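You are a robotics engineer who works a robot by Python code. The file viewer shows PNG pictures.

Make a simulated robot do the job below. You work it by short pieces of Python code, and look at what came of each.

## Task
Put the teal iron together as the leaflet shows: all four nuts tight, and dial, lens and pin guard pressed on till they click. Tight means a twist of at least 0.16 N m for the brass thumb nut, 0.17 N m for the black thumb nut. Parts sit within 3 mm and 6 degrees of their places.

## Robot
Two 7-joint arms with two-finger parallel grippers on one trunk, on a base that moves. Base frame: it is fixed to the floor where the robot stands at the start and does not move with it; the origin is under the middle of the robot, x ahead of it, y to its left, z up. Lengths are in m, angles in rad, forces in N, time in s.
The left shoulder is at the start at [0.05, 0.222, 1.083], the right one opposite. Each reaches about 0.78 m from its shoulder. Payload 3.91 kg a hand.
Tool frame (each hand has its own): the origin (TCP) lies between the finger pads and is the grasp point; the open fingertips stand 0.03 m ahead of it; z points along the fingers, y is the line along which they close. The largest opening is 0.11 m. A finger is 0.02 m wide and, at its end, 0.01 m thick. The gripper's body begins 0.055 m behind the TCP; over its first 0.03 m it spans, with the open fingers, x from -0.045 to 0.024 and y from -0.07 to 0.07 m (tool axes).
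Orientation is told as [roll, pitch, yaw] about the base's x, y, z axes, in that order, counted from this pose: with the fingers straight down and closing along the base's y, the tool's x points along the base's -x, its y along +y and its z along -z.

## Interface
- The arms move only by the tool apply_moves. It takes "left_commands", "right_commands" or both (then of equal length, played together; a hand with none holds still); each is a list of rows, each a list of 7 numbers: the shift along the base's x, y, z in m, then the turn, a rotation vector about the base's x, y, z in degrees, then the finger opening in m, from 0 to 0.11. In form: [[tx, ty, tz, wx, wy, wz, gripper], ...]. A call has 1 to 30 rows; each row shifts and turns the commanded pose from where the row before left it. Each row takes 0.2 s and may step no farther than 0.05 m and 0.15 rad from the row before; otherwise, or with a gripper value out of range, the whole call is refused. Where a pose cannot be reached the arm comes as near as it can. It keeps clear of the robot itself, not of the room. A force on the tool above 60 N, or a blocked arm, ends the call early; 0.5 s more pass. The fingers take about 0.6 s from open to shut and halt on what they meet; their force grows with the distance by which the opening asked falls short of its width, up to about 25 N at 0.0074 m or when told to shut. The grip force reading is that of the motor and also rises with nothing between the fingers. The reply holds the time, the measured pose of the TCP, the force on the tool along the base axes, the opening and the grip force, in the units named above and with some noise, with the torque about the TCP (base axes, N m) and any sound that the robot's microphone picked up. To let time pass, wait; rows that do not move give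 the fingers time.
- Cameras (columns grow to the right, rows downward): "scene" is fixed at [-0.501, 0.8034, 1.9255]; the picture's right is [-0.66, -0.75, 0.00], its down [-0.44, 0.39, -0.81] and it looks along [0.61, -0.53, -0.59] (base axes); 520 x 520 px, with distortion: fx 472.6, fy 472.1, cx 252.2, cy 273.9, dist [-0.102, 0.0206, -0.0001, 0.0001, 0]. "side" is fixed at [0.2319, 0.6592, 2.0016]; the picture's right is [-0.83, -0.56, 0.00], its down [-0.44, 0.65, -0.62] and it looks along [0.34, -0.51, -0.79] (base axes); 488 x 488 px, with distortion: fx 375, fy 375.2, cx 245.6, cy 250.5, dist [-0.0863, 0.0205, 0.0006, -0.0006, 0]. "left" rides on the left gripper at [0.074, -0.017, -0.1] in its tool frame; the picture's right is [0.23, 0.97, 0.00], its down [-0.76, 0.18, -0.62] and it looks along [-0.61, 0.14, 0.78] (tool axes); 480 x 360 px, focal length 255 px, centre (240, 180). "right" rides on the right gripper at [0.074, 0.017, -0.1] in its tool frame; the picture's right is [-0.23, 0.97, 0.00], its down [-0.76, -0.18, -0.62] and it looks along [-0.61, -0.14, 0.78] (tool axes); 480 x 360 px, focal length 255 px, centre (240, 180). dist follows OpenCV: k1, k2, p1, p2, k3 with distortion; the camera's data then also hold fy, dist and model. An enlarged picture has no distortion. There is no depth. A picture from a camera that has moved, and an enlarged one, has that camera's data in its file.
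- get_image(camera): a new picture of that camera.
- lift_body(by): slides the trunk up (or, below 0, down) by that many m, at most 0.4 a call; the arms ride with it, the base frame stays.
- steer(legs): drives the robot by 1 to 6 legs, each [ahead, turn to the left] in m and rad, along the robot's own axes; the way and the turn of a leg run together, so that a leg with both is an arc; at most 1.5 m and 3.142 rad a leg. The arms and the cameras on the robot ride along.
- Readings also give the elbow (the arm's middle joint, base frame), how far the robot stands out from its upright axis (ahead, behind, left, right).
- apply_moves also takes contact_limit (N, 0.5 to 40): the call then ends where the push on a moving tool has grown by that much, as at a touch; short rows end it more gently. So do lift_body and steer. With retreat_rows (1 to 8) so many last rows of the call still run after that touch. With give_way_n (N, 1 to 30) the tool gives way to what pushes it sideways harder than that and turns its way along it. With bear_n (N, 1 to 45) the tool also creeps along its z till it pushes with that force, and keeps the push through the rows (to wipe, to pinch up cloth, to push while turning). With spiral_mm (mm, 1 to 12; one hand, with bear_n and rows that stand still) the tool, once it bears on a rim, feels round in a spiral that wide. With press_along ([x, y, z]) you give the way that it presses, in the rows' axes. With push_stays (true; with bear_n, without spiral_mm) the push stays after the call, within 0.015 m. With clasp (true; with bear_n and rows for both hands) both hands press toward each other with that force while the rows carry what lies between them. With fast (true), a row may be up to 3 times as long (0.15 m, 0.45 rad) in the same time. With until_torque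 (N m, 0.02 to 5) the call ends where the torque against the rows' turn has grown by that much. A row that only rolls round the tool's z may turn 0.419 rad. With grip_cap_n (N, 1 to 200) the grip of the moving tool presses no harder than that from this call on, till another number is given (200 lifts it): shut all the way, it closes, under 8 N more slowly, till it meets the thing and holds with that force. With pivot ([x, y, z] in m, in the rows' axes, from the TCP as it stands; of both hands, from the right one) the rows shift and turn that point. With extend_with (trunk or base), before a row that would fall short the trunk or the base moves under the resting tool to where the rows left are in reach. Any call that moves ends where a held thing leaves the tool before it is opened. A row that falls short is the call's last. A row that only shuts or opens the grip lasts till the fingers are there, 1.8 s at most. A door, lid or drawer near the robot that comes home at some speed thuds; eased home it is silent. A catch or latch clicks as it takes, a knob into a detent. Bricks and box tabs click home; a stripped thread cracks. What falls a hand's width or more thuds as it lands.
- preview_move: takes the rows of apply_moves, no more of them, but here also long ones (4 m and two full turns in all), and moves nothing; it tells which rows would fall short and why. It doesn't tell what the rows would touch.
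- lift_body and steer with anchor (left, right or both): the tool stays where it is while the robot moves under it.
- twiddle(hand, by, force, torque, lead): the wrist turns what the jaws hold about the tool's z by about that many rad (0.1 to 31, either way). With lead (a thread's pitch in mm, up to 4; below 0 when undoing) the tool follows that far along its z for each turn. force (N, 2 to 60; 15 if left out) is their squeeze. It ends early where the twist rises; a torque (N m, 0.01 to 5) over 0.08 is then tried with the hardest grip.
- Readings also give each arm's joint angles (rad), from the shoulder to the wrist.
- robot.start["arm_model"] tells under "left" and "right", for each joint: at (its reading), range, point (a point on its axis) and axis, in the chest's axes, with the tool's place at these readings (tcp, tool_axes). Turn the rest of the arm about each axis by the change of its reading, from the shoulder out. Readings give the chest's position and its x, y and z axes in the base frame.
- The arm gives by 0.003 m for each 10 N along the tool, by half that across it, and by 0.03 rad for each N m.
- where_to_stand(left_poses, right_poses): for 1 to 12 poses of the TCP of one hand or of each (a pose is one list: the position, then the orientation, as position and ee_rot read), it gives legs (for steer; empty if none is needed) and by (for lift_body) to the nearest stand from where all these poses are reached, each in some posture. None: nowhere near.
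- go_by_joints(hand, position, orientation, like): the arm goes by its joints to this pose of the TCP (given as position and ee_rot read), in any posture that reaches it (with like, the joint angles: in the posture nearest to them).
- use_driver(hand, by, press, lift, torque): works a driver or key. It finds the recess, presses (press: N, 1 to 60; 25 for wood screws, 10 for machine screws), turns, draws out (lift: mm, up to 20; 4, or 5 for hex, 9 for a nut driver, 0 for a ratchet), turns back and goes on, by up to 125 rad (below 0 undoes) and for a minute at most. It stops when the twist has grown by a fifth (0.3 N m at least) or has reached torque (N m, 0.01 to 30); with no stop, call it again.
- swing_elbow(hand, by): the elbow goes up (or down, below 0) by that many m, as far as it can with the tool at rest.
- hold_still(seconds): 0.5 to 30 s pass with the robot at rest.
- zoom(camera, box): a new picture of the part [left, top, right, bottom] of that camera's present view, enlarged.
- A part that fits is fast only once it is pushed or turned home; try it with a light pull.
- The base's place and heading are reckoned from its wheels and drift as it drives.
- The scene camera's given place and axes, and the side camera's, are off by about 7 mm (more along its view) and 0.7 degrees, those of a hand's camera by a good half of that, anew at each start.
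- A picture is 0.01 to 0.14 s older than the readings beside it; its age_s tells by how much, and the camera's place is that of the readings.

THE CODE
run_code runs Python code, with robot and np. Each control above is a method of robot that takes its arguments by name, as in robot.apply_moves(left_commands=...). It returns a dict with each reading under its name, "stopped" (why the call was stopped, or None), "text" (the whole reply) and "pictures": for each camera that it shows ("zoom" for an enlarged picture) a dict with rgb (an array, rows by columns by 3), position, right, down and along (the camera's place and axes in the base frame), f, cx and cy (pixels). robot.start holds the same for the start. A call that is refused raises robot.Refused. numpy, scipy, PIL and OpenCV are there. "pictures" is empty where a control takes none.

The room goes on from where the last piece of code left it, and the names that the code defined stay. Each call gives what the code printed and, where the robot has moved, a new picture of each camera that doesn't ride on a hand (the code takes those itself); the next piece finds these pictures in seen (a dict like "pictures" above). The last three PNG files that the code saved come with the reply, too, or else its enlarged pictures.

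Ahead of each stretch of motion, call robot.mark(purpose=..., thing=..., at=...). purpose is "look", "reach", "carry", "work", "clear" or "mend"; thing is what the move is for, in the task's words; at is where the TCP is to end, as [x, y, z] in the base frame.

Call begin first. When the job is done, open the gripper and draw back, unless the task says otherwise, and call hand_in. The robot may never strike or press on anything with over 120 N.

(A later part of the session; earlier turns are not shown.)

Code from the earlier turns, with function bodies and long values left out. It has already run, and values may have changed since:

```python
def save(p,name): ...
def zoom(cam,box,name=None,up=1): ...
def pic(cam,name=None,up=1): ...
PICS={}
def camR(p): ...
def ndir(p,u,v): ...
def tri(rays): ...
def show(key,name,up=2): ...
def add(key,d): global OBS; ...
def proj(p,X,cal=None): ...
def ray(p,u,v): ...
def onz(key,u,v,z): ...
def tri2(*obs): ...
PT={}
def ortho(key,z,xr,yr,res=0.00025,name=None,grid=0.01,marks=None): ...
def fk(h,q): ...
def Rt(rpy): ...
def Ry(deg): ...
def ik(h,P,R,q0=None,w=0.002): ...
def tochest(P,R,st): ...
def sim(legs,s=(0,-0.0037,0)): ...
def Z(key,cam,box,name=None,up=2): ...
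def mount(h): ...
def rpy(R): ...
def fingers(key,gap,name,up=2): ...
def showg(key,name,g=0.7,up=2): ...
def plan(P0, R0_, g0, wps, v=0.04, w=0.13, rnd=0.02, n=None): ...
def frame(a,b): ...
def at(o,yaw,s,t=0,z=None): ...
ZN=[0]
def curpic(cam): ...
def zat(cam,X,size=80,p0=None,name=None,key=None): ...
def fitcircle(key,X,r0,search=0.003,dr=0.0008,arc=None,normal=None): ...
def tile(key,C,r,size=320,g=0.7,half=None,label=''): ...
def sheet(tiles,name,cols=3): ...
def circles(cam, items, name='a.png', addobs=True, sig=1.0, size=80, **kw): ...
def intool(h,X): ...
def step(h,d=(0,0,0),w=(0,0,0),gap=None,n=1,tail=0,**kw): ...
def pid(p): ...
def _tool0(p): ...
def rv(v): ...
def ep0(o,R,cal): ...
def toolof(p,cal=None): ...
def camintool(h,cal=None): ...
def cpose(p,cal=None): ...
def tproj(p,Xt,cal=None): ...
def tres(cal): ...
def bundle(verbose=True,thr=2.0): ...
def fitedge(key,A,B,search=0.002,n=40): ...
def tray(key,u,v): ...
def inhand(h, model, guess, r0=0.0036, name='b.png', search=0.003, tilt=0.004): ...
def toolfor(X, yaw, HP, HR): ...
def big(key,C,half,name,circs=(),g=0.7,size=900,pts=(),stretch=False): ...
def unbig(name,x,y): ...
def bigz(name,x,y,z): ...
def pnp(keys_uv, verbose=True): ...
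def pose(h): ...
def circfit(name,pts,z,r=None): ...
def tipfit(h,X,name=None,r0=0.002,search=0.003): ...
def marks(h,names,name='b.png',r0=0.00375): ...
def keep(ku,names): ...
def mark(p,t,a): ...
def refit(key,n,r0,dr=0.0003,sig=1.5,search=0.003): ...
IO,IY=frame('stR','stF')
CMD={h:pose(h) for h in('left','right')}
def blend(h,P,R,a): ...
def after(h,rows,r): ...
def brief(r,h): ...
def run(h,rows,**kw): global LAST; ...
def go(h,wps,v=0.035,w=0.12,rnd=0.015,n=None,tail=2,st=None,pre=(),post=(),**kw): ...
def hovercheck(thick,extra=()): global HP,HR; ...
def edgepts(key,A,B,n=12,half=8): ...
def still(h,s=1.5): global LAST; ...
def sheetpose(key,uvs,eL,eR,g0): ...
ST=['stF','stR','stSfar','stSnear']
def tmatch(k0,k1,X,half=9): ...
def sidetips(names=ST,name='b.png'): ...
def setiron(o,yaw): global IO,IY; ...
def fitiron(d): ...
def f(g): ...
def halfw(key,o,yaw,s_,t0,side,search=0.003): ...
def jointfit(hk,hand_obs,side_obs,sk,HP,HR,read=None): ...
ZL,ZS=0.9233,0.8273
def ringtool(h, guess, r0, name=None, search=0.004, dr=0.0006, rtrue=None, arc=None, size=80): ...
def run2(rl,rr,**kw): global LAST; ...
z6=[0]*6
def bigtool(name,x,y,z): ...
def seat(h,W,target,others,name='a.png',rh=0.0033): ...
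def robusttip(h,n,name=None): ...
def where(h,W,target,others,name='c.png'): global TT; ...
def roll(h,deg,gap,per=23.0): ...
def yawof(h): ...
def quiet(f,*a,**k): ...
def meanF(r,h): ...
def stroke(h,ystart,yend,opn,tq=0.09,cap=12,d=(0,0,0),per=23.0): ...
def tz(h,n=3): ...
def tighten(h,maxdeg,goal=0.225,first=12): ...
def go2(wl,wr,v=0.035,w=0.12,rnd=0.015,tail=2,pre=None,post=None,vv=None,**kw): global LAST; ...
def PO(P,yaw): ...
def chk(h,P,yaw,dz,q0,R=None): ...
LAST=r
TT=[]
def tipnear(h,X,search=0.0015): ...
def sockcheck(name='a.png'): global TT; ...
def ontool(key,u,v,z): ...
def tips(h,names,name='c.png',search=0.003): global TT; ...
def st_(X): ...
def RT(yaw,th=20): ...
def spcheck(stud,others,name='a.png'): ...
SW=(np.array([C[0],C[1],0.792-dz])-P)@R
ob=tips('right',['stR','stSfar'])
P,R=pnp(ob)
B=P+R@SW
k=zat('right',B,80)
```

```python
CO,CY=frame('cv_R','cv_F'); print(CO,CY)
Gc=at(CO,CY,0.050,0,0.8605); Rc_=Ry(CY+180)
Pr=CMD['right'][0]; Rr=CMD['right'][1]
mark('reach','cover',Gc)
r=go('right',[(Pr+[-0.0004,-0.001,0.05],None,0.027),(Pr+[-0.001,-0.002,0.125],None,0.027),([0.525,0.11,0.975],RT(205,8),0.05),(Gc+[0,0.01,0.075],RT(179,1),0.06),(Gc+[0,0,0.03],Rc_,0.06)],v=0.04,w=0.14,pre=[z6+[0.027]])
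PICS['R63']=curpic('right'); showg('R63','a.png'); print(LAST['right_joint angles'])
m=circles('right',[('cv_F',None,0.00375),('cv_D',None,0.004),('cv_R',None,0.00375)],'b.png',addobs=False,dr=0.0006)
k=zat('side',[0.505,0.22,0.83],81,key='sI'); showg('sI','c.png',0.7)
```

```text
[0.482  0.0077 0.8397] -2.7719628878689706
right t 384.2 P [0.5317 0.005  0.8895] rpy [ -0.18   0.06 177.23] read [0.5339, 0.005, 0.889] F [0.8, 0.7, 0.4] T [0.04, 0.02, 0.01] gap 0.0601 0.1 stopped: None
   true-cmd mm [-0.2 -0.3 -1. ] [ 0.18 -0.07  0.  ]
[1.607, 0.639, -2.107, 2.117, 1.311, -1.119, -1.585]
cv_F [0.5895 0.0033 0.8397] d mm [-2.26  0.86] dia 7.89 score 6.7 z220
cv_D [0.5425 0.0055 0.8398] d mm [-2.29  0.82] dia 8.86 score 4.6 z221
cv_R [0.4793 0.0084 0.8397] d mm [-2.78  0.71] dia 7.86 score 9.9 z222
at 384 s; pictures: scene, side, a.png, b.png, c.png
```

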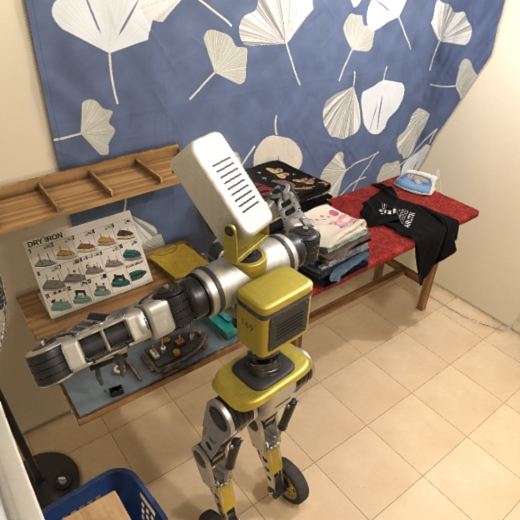

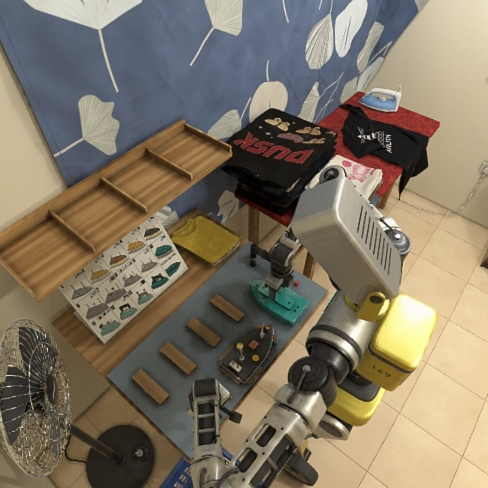

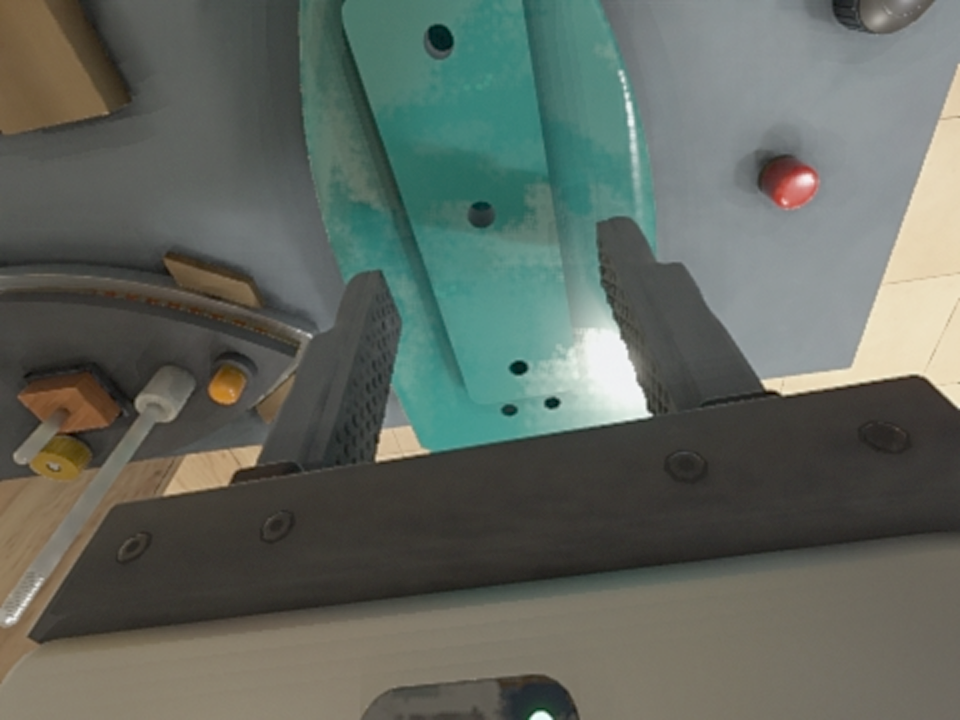

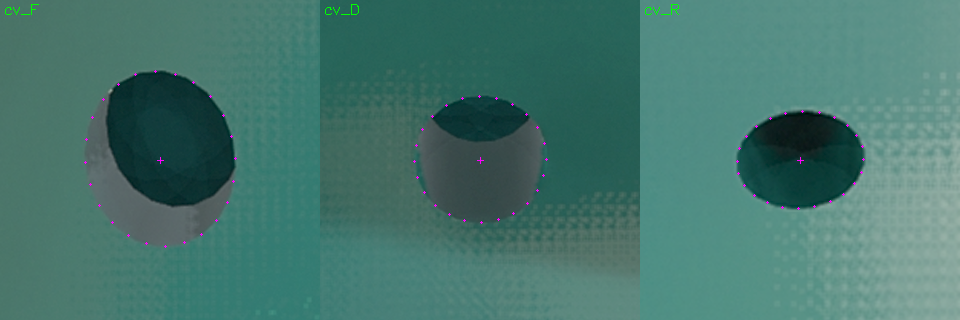

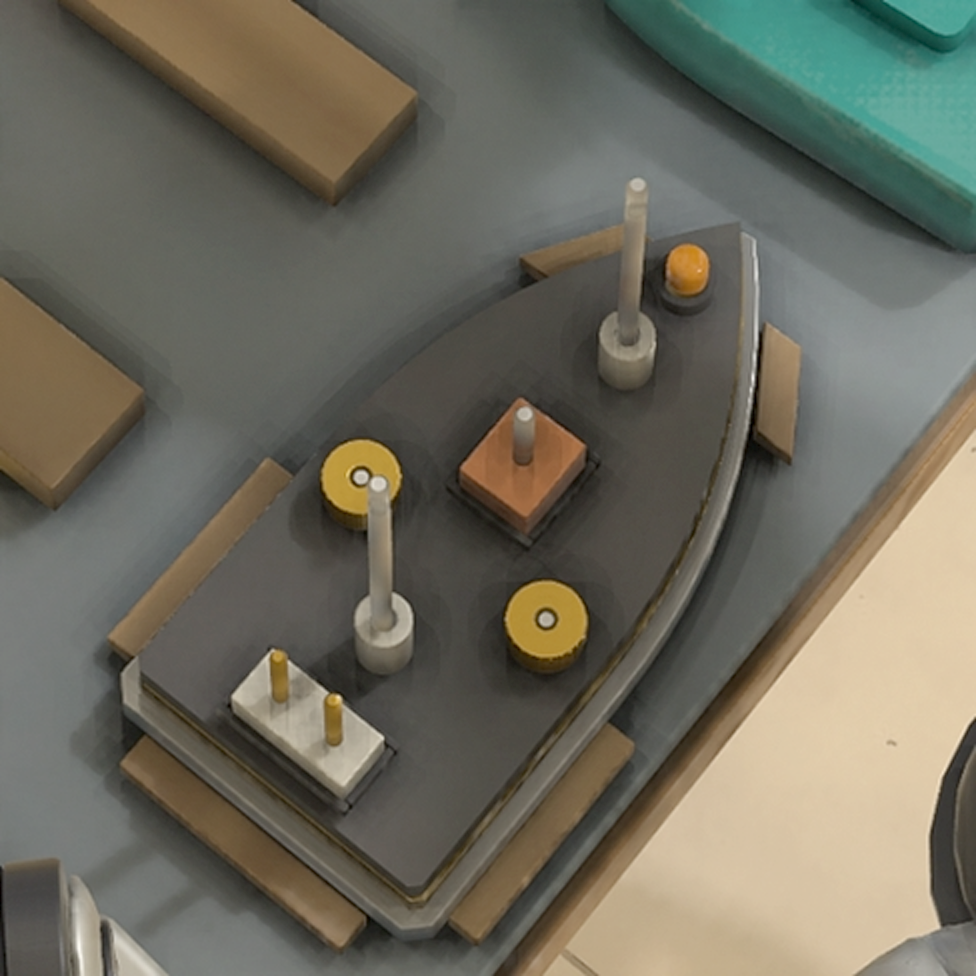

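```python
Pp,_=toolof(PICS['z222']); d=m['cv_F']-m['cv_R']; CY=np.degrees(np.arctan2(d[1],d[0])); print(CY,np.linalg.norm(d))
Gc=at(m['cv_R'],CY,0.0502,0,0.8612); Rc_=Ry(CY+180)
CMD['right']=(np.array([Pp[0],Pp[1],0.8893]),CMD['right'][1])
r=go('right',[(Gc+[0,0,0.015],Rc_,0.06),(Gc,Rc_,0.06)],v=0.009,post=[z6+[0.05],z6+[0.0],z6+[0.0]],tail=1,grip_cap_n=200)
PICS['R64']=curpic('right'); showg('R64','a.png')
m2=circles('right',[('cv_F',m['cv_F'],0.00395),('cv_D',m['cv_D'],0.00445),('cv_R',m['cv_R'],0.00395),('cv_P1',PT['cv_P1']+[-0.0025,0.0008,0],0.0035),('cv_P2',PT['cv_P2']+[-0.0025,0.0008,0],0.0035)],'b.png',addobs=False,dr=0.0004)
P,R=toolof(PICS['z%d'%ZN[0]]); print(P,rpy(R)); print({n:np.round((m2[n]-P)@R*1000,2) for n in m2})
```

```text
-2.68224826666405 0.1103748080697264
right t 386.5 P [0.5301 0.0058 0.8607] rpy [ -0.11   0.17 177.2 ] read [0.5307, 0.0058, 0.8616] F [-0.9, -0.5, 0.1] T [0.03, -0.12, 0.06] gap 0.0436 25.3 stopped: None
   true-cmd mm [ 0.7 -0.3 -0.5] [ 0.1  -0.18 -0.12]
cv_F [0.5904 0.0031 0.8397] d mm [ 0.9 -0.2] dia 7.92 score 6.4 z223
cv_D [0.5434 0.0053 0.8398] d mm [ 0.84 -0.22] dia 8.93 score 4.3 z224
cv_R [0.4801 0.0083 0.8397] d mm [ 0.86 -0.16] dia 7.87 score 10.4 z225
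cv_P1 [0.4475 0.0168 0.8288] d mm [-0.32 -2.67] dia 7.02 score 1.0 z226
cv_P2 [0.4479 0.0028 0.8287] d mm [0.95 2.25] dia 6.63 score 0.9 z227
[0.5301 0.0058 0.8607] [ -0.1105   0.1737 177.1973]
{'cv_F': array([60.27, -0.19, 21.15]), 'cv_D': array([13.18, -0.1 , 20.93]), 'cv_R': array([-50.14,   0.  ,  20.84]), 'cv_P1': array([-83.16,  -6.95,  31.69]), 'cv_P2': array([-82.11,   7.06,  31.76])}
at 387 s; pictures: scene, side, a.png, b.png
```

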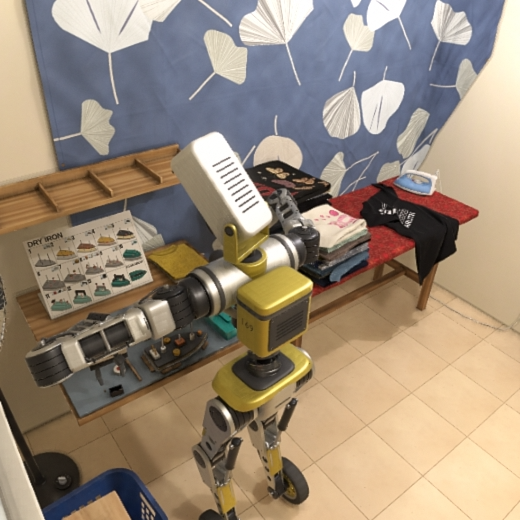

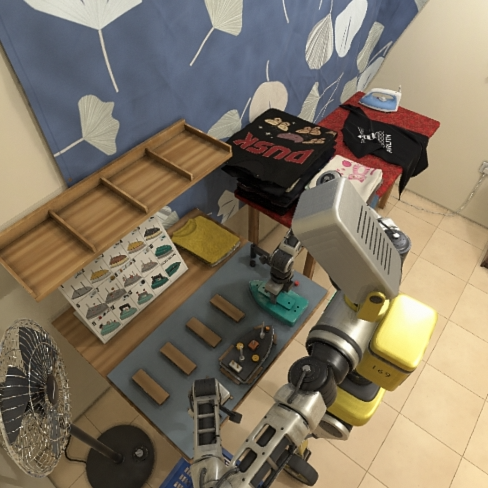

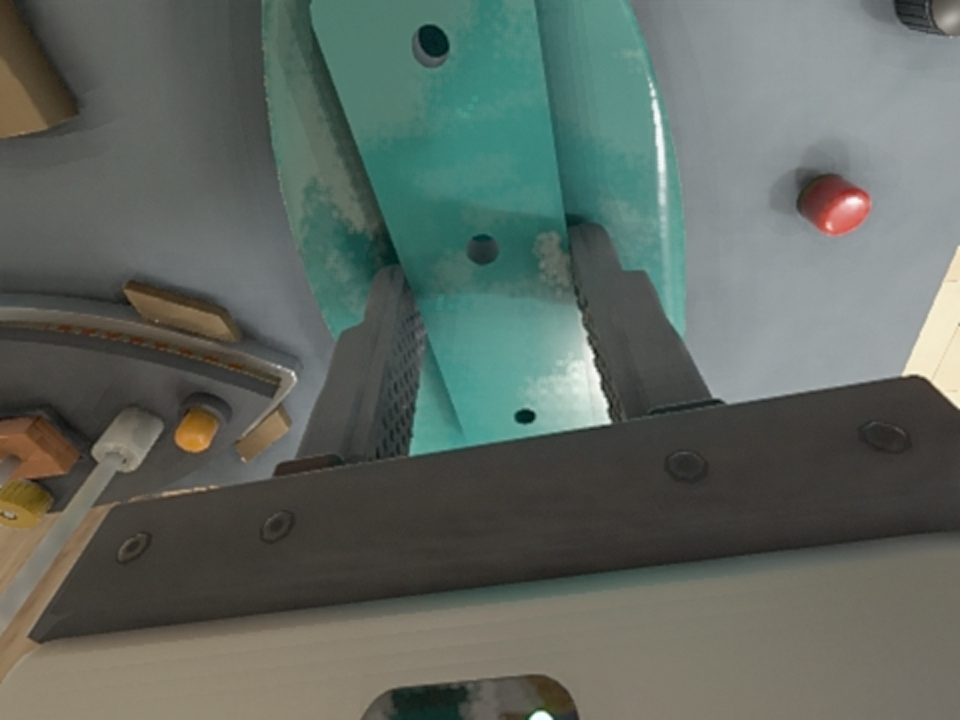

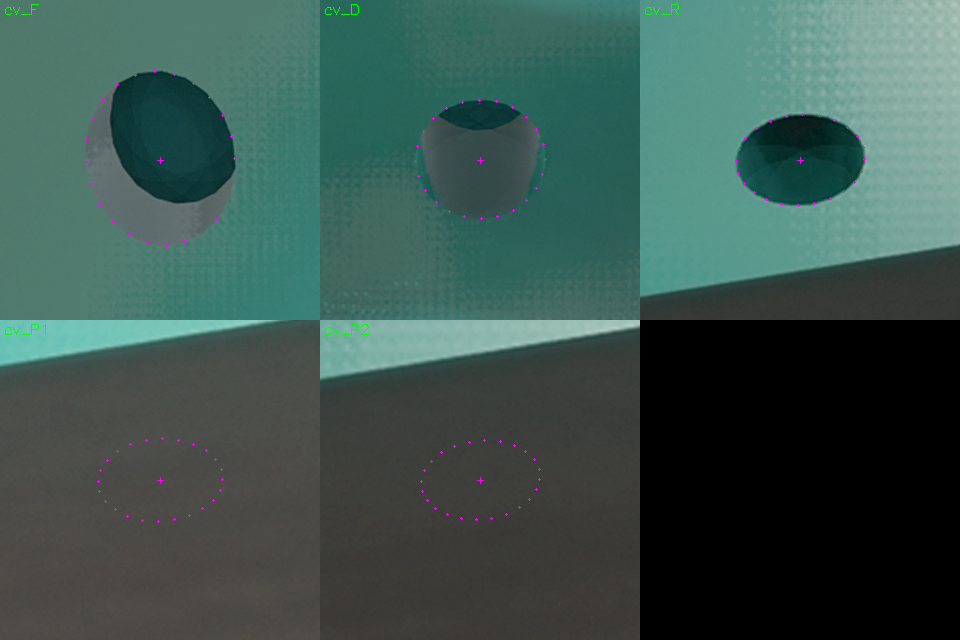

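```python
CT={n:(m2[n]-P)@R for n in('cv_F','cv_D','cv_R')}; Rgrip=R.copy(); UP=R[2].copy()
Rcp=rv([0,0,np.radians(IY-CY)])@R
d=m2['cv_F']-m2['cv_R']; CYh=np.degrees(np.arctan2(d[1],d[0])); Rcp=rv([0,0,np.radians(IY-CYh)])@R; print(CYh,rpy(Rcp))
mid=(CT['cv_F']+CT['cv_R'])/2
Tc=(PT['stF']+PT['stR'])/2+[0,-0.0004,0]-Rcp@mid; print(Tc)
Pr=CMD['right'][0]
mark('carry','cover',[Tc[0],Tc[1],0.871])
r=go('right',[(Pr+[0,0,0.02],None,0),(Pr+[0,0.005,0.075],None,0)],v=0.015,tail=3)
def cvin(name='b.png'):
    P,R=pose('right'); out={}; tiles=[]
    for n,r0 in(('cv_F',0.00395),('cv_D',0.00445),('cv_R',0.00395)):
        X=P+R@CT[n]; k=zat('right',X); C,r_,s=fitcircle(k,X,r0,search=0.003,dr=0.0003); P_,R_=toolof(PICS[k]); out[n]=(C-P_)@R_; tiles.append(tile(k,C,r_,label=n)); print(n,np.round((out[n]-CT[n])*1000,2),'dia %.2f'%(r_*2000))
    sheet(tiles,name); return out
o=cvin()
```

```text
-2.701098594719063 [-0.1105  0.1737 84.3531]
[0.5051 0.2205 0.9443]
right t 388.8 P [0.5305 0.0125 0.9372] rpy [ -0.17   0.12 177.2 ] read [0.5319, 0.0113, 0.9376] F [-0.3, 0.3, -1.6] T [0.01, 0.02, 0.0] gap 0.0436 25.3 stopped: None
   true-cmd mm [0.9 1.5 1.1] [ 0.14 -0.08 -0.08]
cv_F [ 0.02  0.03 -0.  ] dia 7.96
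cv_D [0.29 0.02 0.  ] dia 8.48
cv_R [ 0.    0.01 -0.  ] dia 7.87
at 389 s; pictures: scene, side, b.png
```

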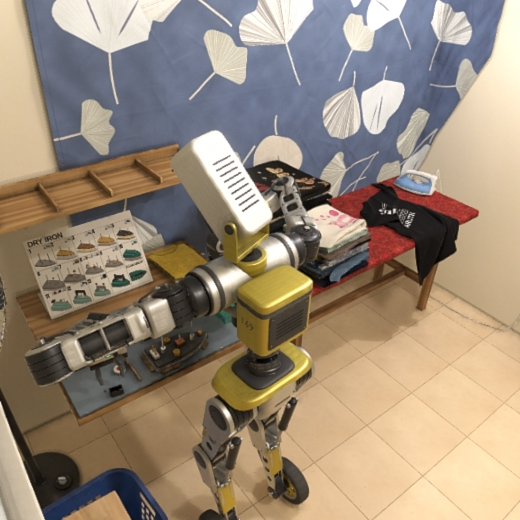

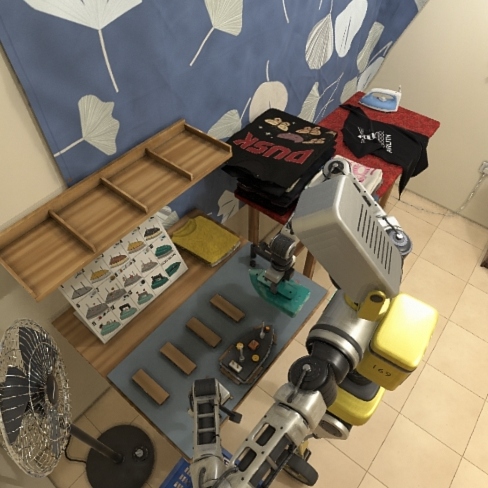

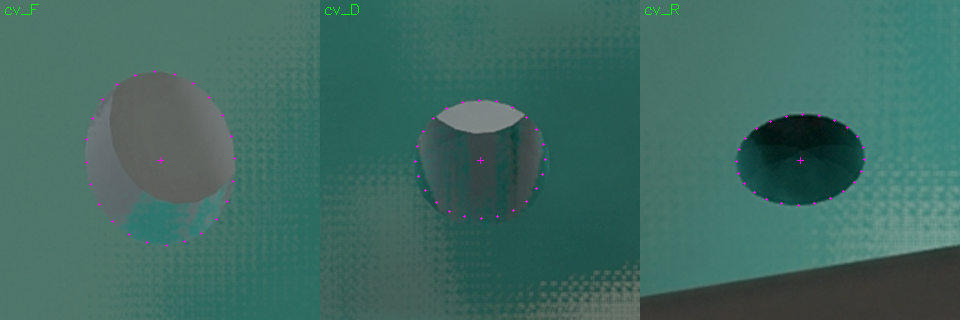

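```python
Th=np.array([Tc[0]-0.001,Tc[1],0.9643])
r=go('right',[([0.528,0.02,1.003],rv([0,0,np.radians(-6)])@Rgrip,0),([Th[0]+0.001,Th[1]-0.004,1.008],Rcp,0),([Th[0],Th[1],0.99],None,0),(Th+[0,0,0.003],None,0)],v=0.028,w=0.11,rnd=0.008,tail=0,post=[[0,0,-0.0015,0,0,0,0]]*2+[z6+[0]]*3)
PICS['R65']=curpic('right'); showg('R65','c.png')
o=cvin()
P,R=pose('right'); HF=P+R@CT['cv_F']; k=zat('right',HF); big(k,HF,0.008,'a.png',[(HF,0.00395),(HF-[0,0,0.014],0.00395),(PT['stF']+[0,-0.0004,0],0.002)],size=700,stretch=True); print(HF-PT['stF'],P+R@CT['cv_R']-PT['stR'])
```

```text
right t 394.1 P [0.5055 0.222  0.9674] rpy [-0.32  0.03 84.5 ] read [0.5066, 0.219, 0.9672] F [-0.3, -0.3, -2.2] T [0.0, 0.02, 0.01] gap 0.0436 24.7 stopped: None
   true-cmd mm [1.4 1.5 3.1] [ 0.12 -0.23  0.14]
cv_F [0.01 0.   0.  ] dia 7.94
cv_D [ 0.    0.03 -0.  ] dia 8.95
cv_R [ 0.02 -0.01  0.  ] dia 7.88
[0.0006 0.0009 0.0229] [0.0004 0.0013 0.0232]
at 394 s; pictures: scene, side, c.png, b.png, a.png
```

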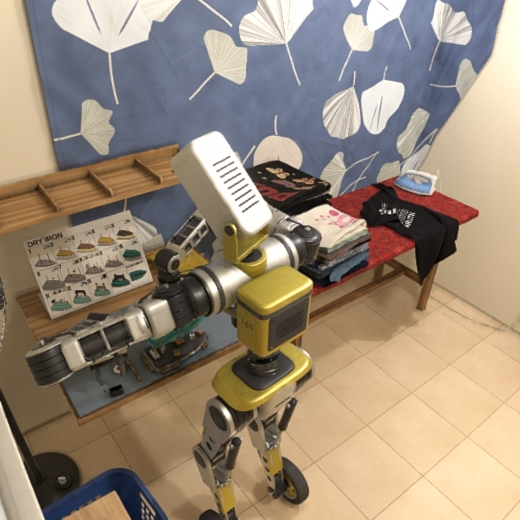

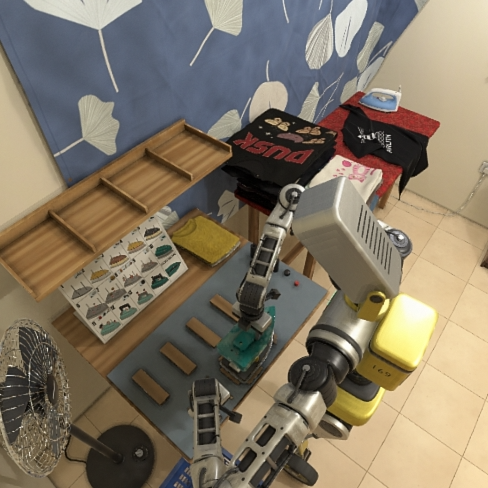

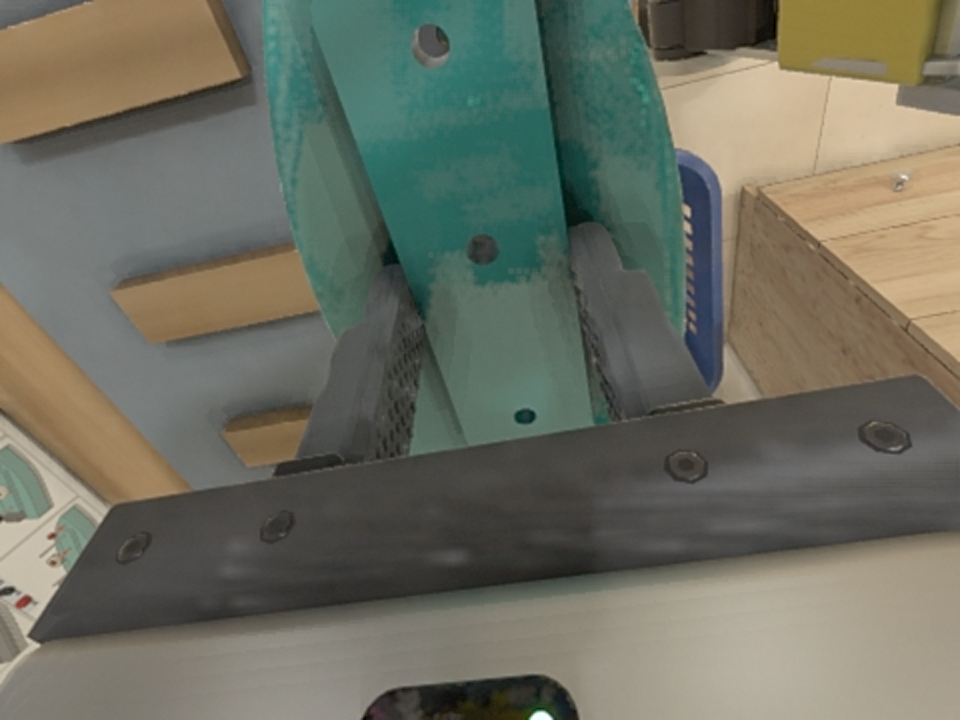

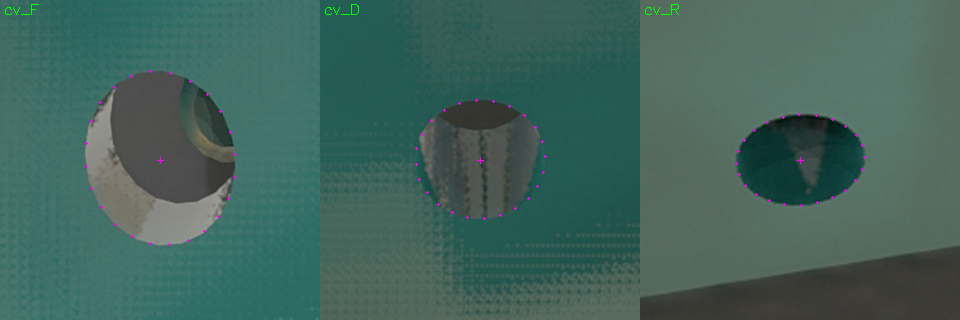

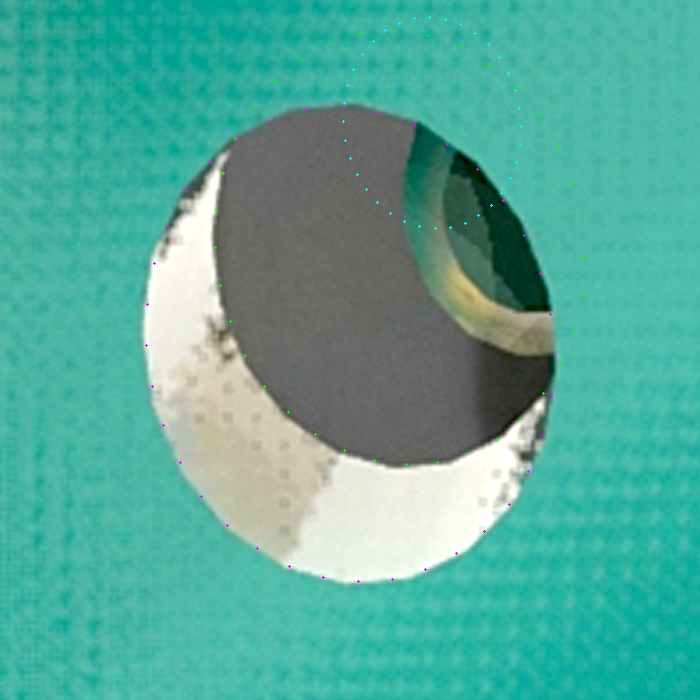

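```python
S_=bigz('a.png',532,206,ZL); print('front hole - stud',(HF-S_)*1000)
CT['cv_P1']=CT['cv_R']+[-0.032,-0.0095,0.011]; CT['cv_P2']=CT['cv_R']+[-0.032,0.0095,0.011]
def sidecover(P,R,names=('cv_R','cv_P1','cv_P2'),name='b.png'):
    tiles=[]; out={}
    for n in names:
        X=P+R@CT[n]; k=zat('side',X,81); C,r_,s=fitcircle(k,X,0.0039 if n=='cv_R' else 0.0035,search=0.004,dr=0.0004); out[n]=C; tiles.append(tile(k,C,r_,label=n)); print(n,st_(C),'dia %.2f'%(r_*2000),round(s,1),'vs hand',np.round((C-X)*1000,2))
    sheet(tiles,name); return out
sc=sidecover(P,R)
for n,t in(('pin far',0.0095),('pin near',-0.0095)):
    X=at(IO,IY,-0.0313,t,0.855); C,r_,s=fitcircle('sI',X,0.0018,search=0.002,dr=0.0005); print(n,st_(C),r_,s)
X=at(IO,IY,0.0638,0,0.857); C,r_,s=fitcircle('sI',X,0.0022,search=0.002,dr=0.0003); print('shaft',st_(C),r_,s)
for n in ST: C,r_,s=fitcircle('sI',PT[n],0.0021,search=0.002,dr=0.0001); print(n,st_(C))
```

```text
front hole - stud [ 2.2022 -0.8943 22.9388]
cv_R [1.5 2.2] dia 6.80 7.5 vs hand [ 1.65 -3.04  0.  ]
cv_P1 [-30.89  11.37] dia 7.66 6.8 vs hand [ 1.32 -2.61  0.  ]
cv_P2 [-30.96  -7.73] dia 7.61 7.0 vs hand [ 1.23 -2.52  0.  ]
pin far [-31.31  10.17] 0.0018338656425567056 8.713117408048138
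pin near [-30.06 -10.25] 0.0012 11.142343242107795
shaft [64.25  0.72] 0.0020594176365333733 10.639587799125264
stF [110.41  -0.15]
stR [ 0.25 -0.2 ]
stSfar [31.42 33.06]
stSnear [ 31.31 -33.08]
at 394 s; pictures: b.png
```

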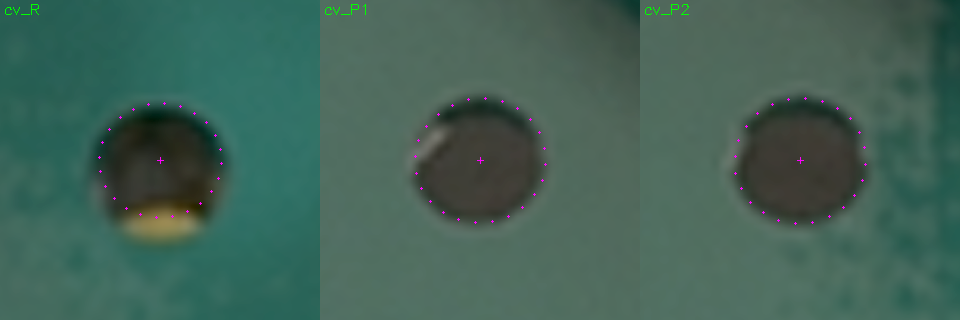

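```python
r=run('right',[[-0.001,0.0004,-0.002,0,0,0,0],[-0.001,0.0004,-0.002,0,0,0,0],[0,0,-0.0015,0,0,0,0]]+[z6+[0]]*3)
P,R=pose('right'); HF=P+R@CT['cv_F']; k=zat('right',HF); big(k,HF,0.008,'a.png',[(HF,0.00395),(HF-[0,0,0.014],0.00395),([HF[0],HF[1],ZL],0.002)],size=700,stretch=True); print(HF-PT['stF'])
sc=sidecover(P,R,('cv_P1','cv_P2'))
```

```text
right t 395.4 P [0.5028 0.2212 0.9603] rpy [-0.29 -0.13 84.5 ] read [0.5036, 0.2199, 0.9603] F [0.0, -0.2, -0.7] T [0.0, 0.01, -0.02] gap 0.0436 24.6 stopped: None
   true-cmd mm [ 0.4 -0.5  0.7] [ 0.25 -0.16  0.11]
[-0.002   0.0001  0.0157]
cv_P1 [-31.02   9.38] dia 7.71 7.0 vs hand [ 1.99 -1.57  0.  ]
cv_P2 [-31.09  -9.58] dia 7.63 7.3 vs hand [ 2.04 -1.5   0.  ]
at 395 s; pictures: scene, side, a.png, b.png
```

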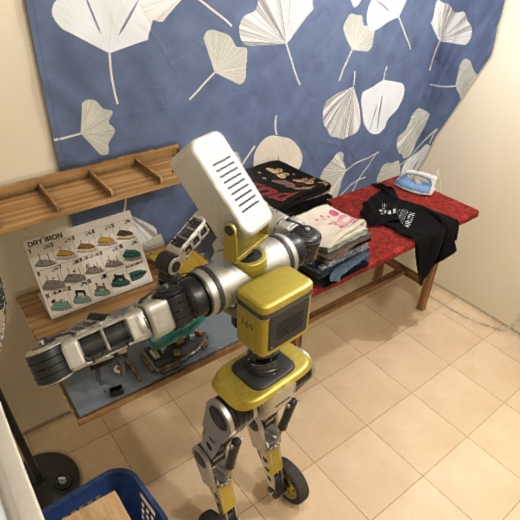

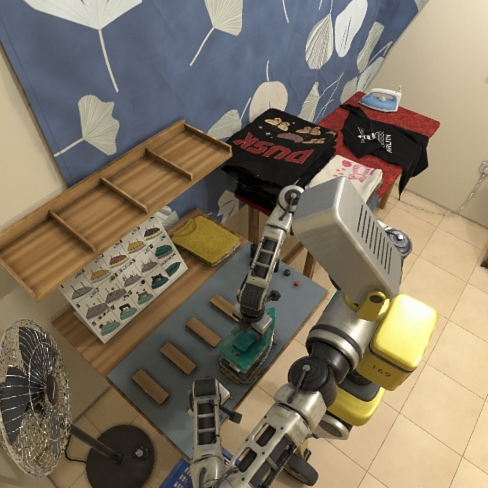

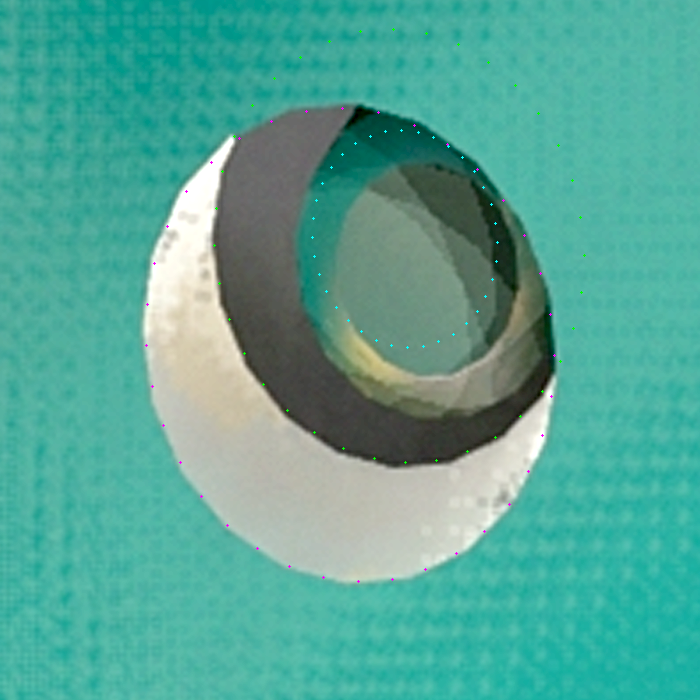

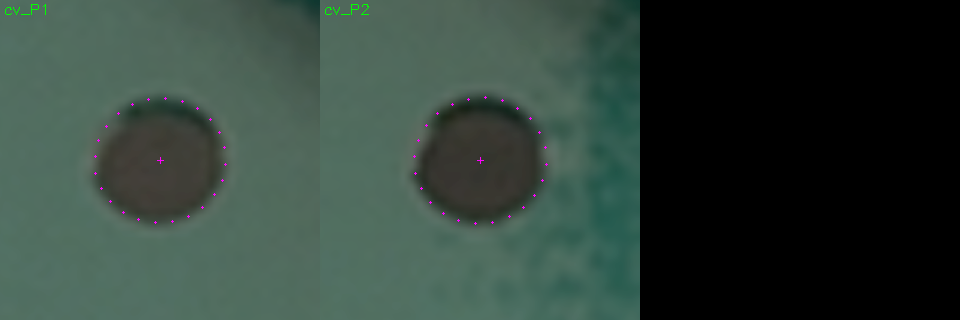

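```python
r=run('right',[[-0.0002,0.0005,-0.001,0,0,0,0]]+[[0,0,-0.002,0,0,0,0]]*3+[[0,0,-0.004,0,0,0,0]]*4+[z6+[0]]*2,contact_limit=4)
def cvtips(name='a.png'):
    P,R=pose('right'); ob=[]; global TT; TT=[]
    for n in('stF','stR'):
        ob.append(tipnear('right',PT[n],0.003))
    sheet(TT,name,2); P,R=pnp(ob); print(np.round(rpy(R),2),'F',st_(P+R@CT['cv_F']),'R',st_(P+R@CT['cv_R']),'top z',(P+R@CT['cv_F'])[2],(P+R@CT['cv_R'])[2]); return P,R
P,R=cvtips()
PICS['R66']=curpic('right'); showg('R66','c.png')
```

```text
right t 397.6 P [0.5035 0.2226 0.9382] rpy [-0.27 -0.05 84.48] read [0.5035, 0.2224, 0.937] F [-0.3, -0.2, -2.6] T [0.01, -0.01, -0.02] gap 0.0436 25.1 stopped: None
   true-cmd mm [1.2 0.6 1.5] [ 0.11 -0.08  0.06]
pose offset [ 1.27 -0.73 -0.99 -0.6  -0.09  0.05] res [-0.1  0.2 -0.4 -0.6]
[-0.27 -0.01 84.48] F [109.19  -0.17] R [-1.22 -0.43] top z 0.9160860261381515 0.9164237642240538
at 398 s; pictures: scene, side, a.png, c.png
```

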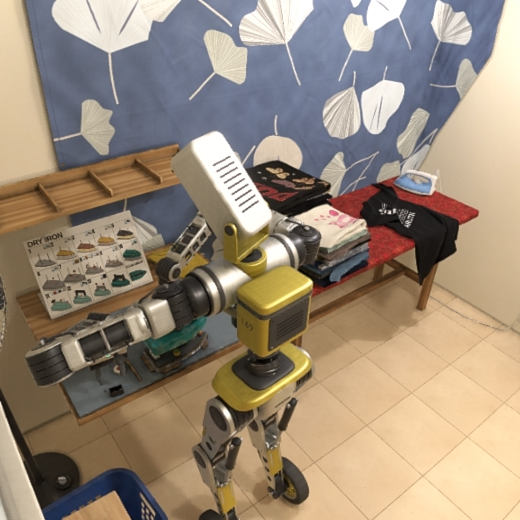

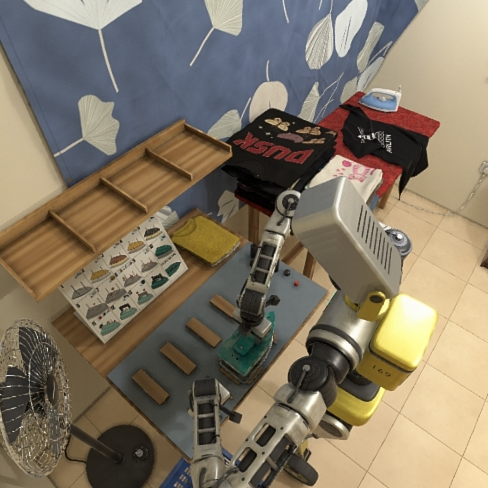

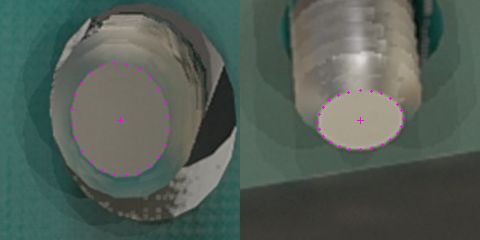

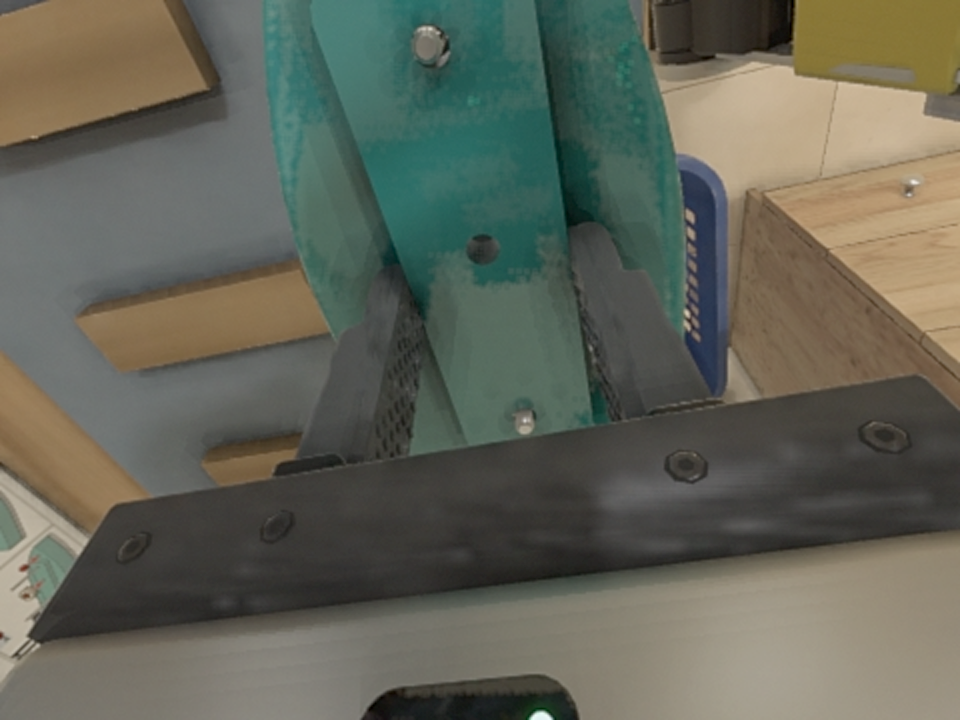

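```python
r=run('right',[[0.0002,-0.0009,-0.002,0,0,0,0]]+[[0,0,-0.005,0,0,0,0]]*7+[[0,0,-0.003,0,0,0,0]]+[z6+[0]]*2,contact_limit=4)
def cvtips(name='a.png'):
    P,R=pose('right'); ob=[]; global TT; TT=[]
    for n in('stF',):
        ob.append(tipnear('right',PT[n],0.003))
    sheet(TT,name,1); P,R=pnp(ob); print(np.round(rpy(R),2),'F',st_(P+R@CT['cv_F']),'R',st_(P+R@CT['cv_R']),'top z',(P+R@CT['cv_F'])[2],(P+R@CT['cv_R'])[2]); return P,R
PICS['R66']=curpic('right'); showg('R66','c.png')
o=cvin()
P,R=pose('right'); print(P+R@CT['cv_F']); sc=sidecover(P,R,('cv_P1','cv_P2'),'a.png')
```

```text
right t 400.3 P [0.5039 0.2211 0.8967] rpy [-0.34 -0.16 84.51] read [0.5047, 0.2198, 0.8971] F [-0.5, 0.8, -1.8] T [0.01, 0.02, -0.01] gap 0.0436 25.2 stopped: None
   true-cmd mm [ 1.1 -0.2 -0.4] [ 0.18 -0.15  0.07]
cv_F [-0. -0.  0.] dia 8.05
cv_D [-0.    0.01 -0.  ] dia 8.95
cv_R [ 0.04 -0.   -0.  ] dia 7.96
[0.4985 0.1612 0.8754]
cv_P1 [-30.92   9.98] dia 7.12 8.6 vs hand [ 1.47 -1.68  0.  ]
cv_P2 [-30.84  -8.84] dia 7.00 8.1 vs hand [ 1.65 -1.76  0.  ]
at 400 s; pictures: scene, side, c.png, b.png, a.png
```

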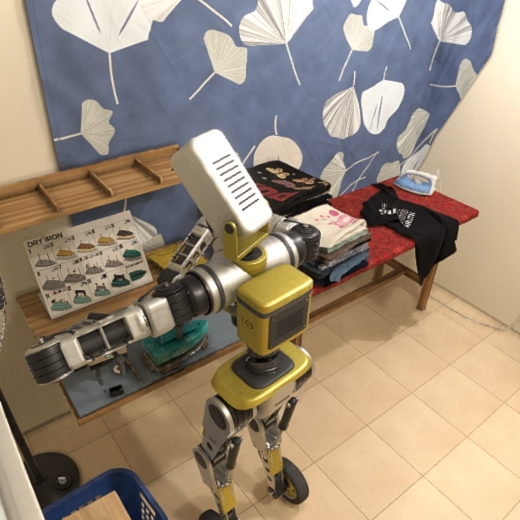

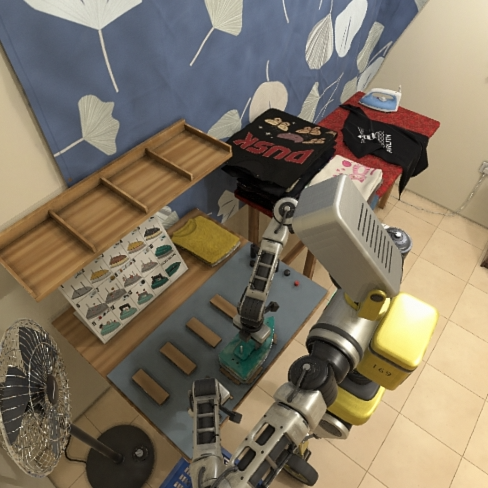

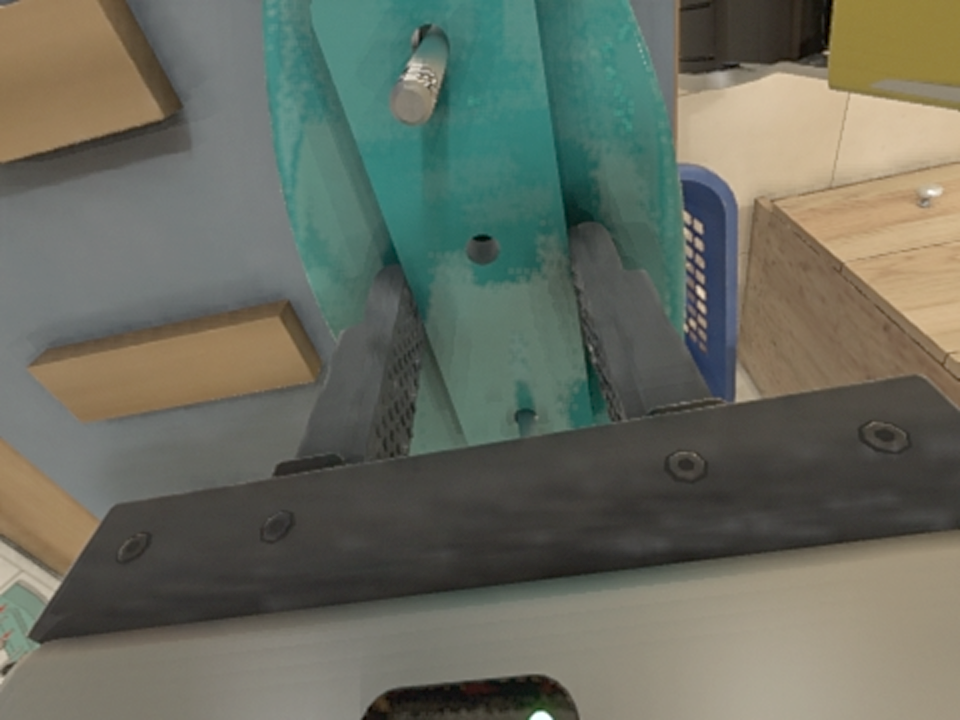

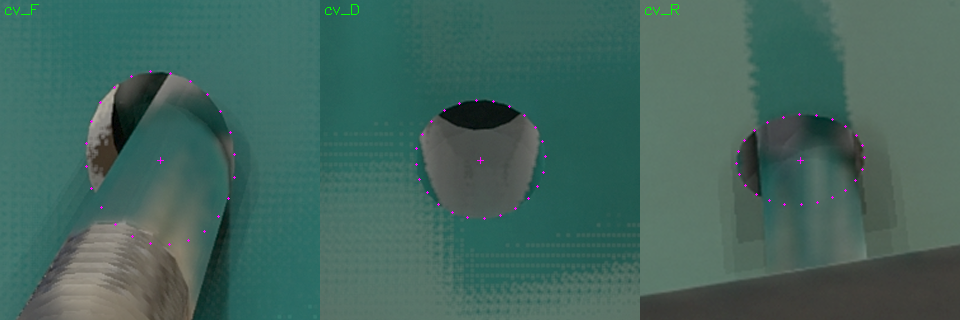

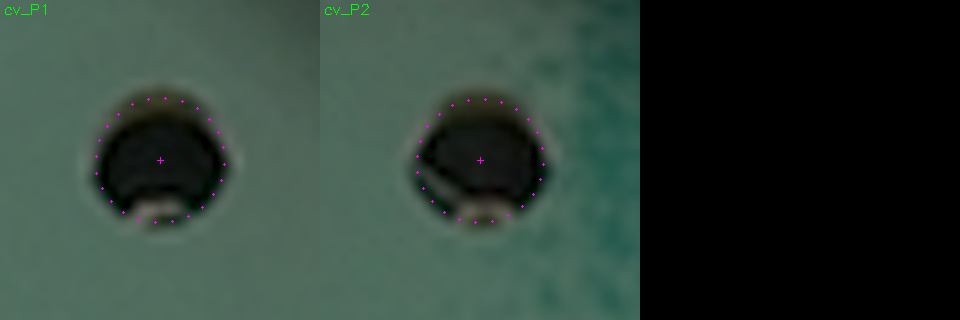

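```python
r=run('right',[[-0.0003,0.0001,-0.002,0,0,0,0]]+[[0,0,-0.002,0,0,0,0]]*4+[[0,0,-0.004,0,0,0,0]]*3+[[0,0,-0.002,0,0,0,0]]*4,contact_limit=5)
PICS['R66']=curpic('right'); showg('R66','c.png')
o=cvin()
P,R=pose('right'); print(P+R@CT['cv_F'])
k=zat('side',[0.505,0.22,0.83],81,key='sI2'); showg('sI2','a.png',0.7)
```

```text
right t 403.4 P [0.504  0.2206 0.8697] rpy [-0.28 -0.02 84.48] read [0.5049, 0.2197, 0.8703] F [-1.0, 0.7, 0.2] T [-0.13, 0.03, 0.03] gap 0.0436 25.0 stopped: stopped in row 12 (right hand): the force on the tool changed by as much as was asked; the commanded pose now lies on the row's line, as far along as the tool got
cv_F [-0.08  0.02 -0.  ] dia 8.11
cv_D [ 0.32  0.13 -0.  ] dia 8.29
cv_R [ 0.25 -0.1   0.  ] dia 7.72
[0.4985 0.1606 0.8485]
at 403 s; pictures: scene, side, c.png, b.png, a.png
```

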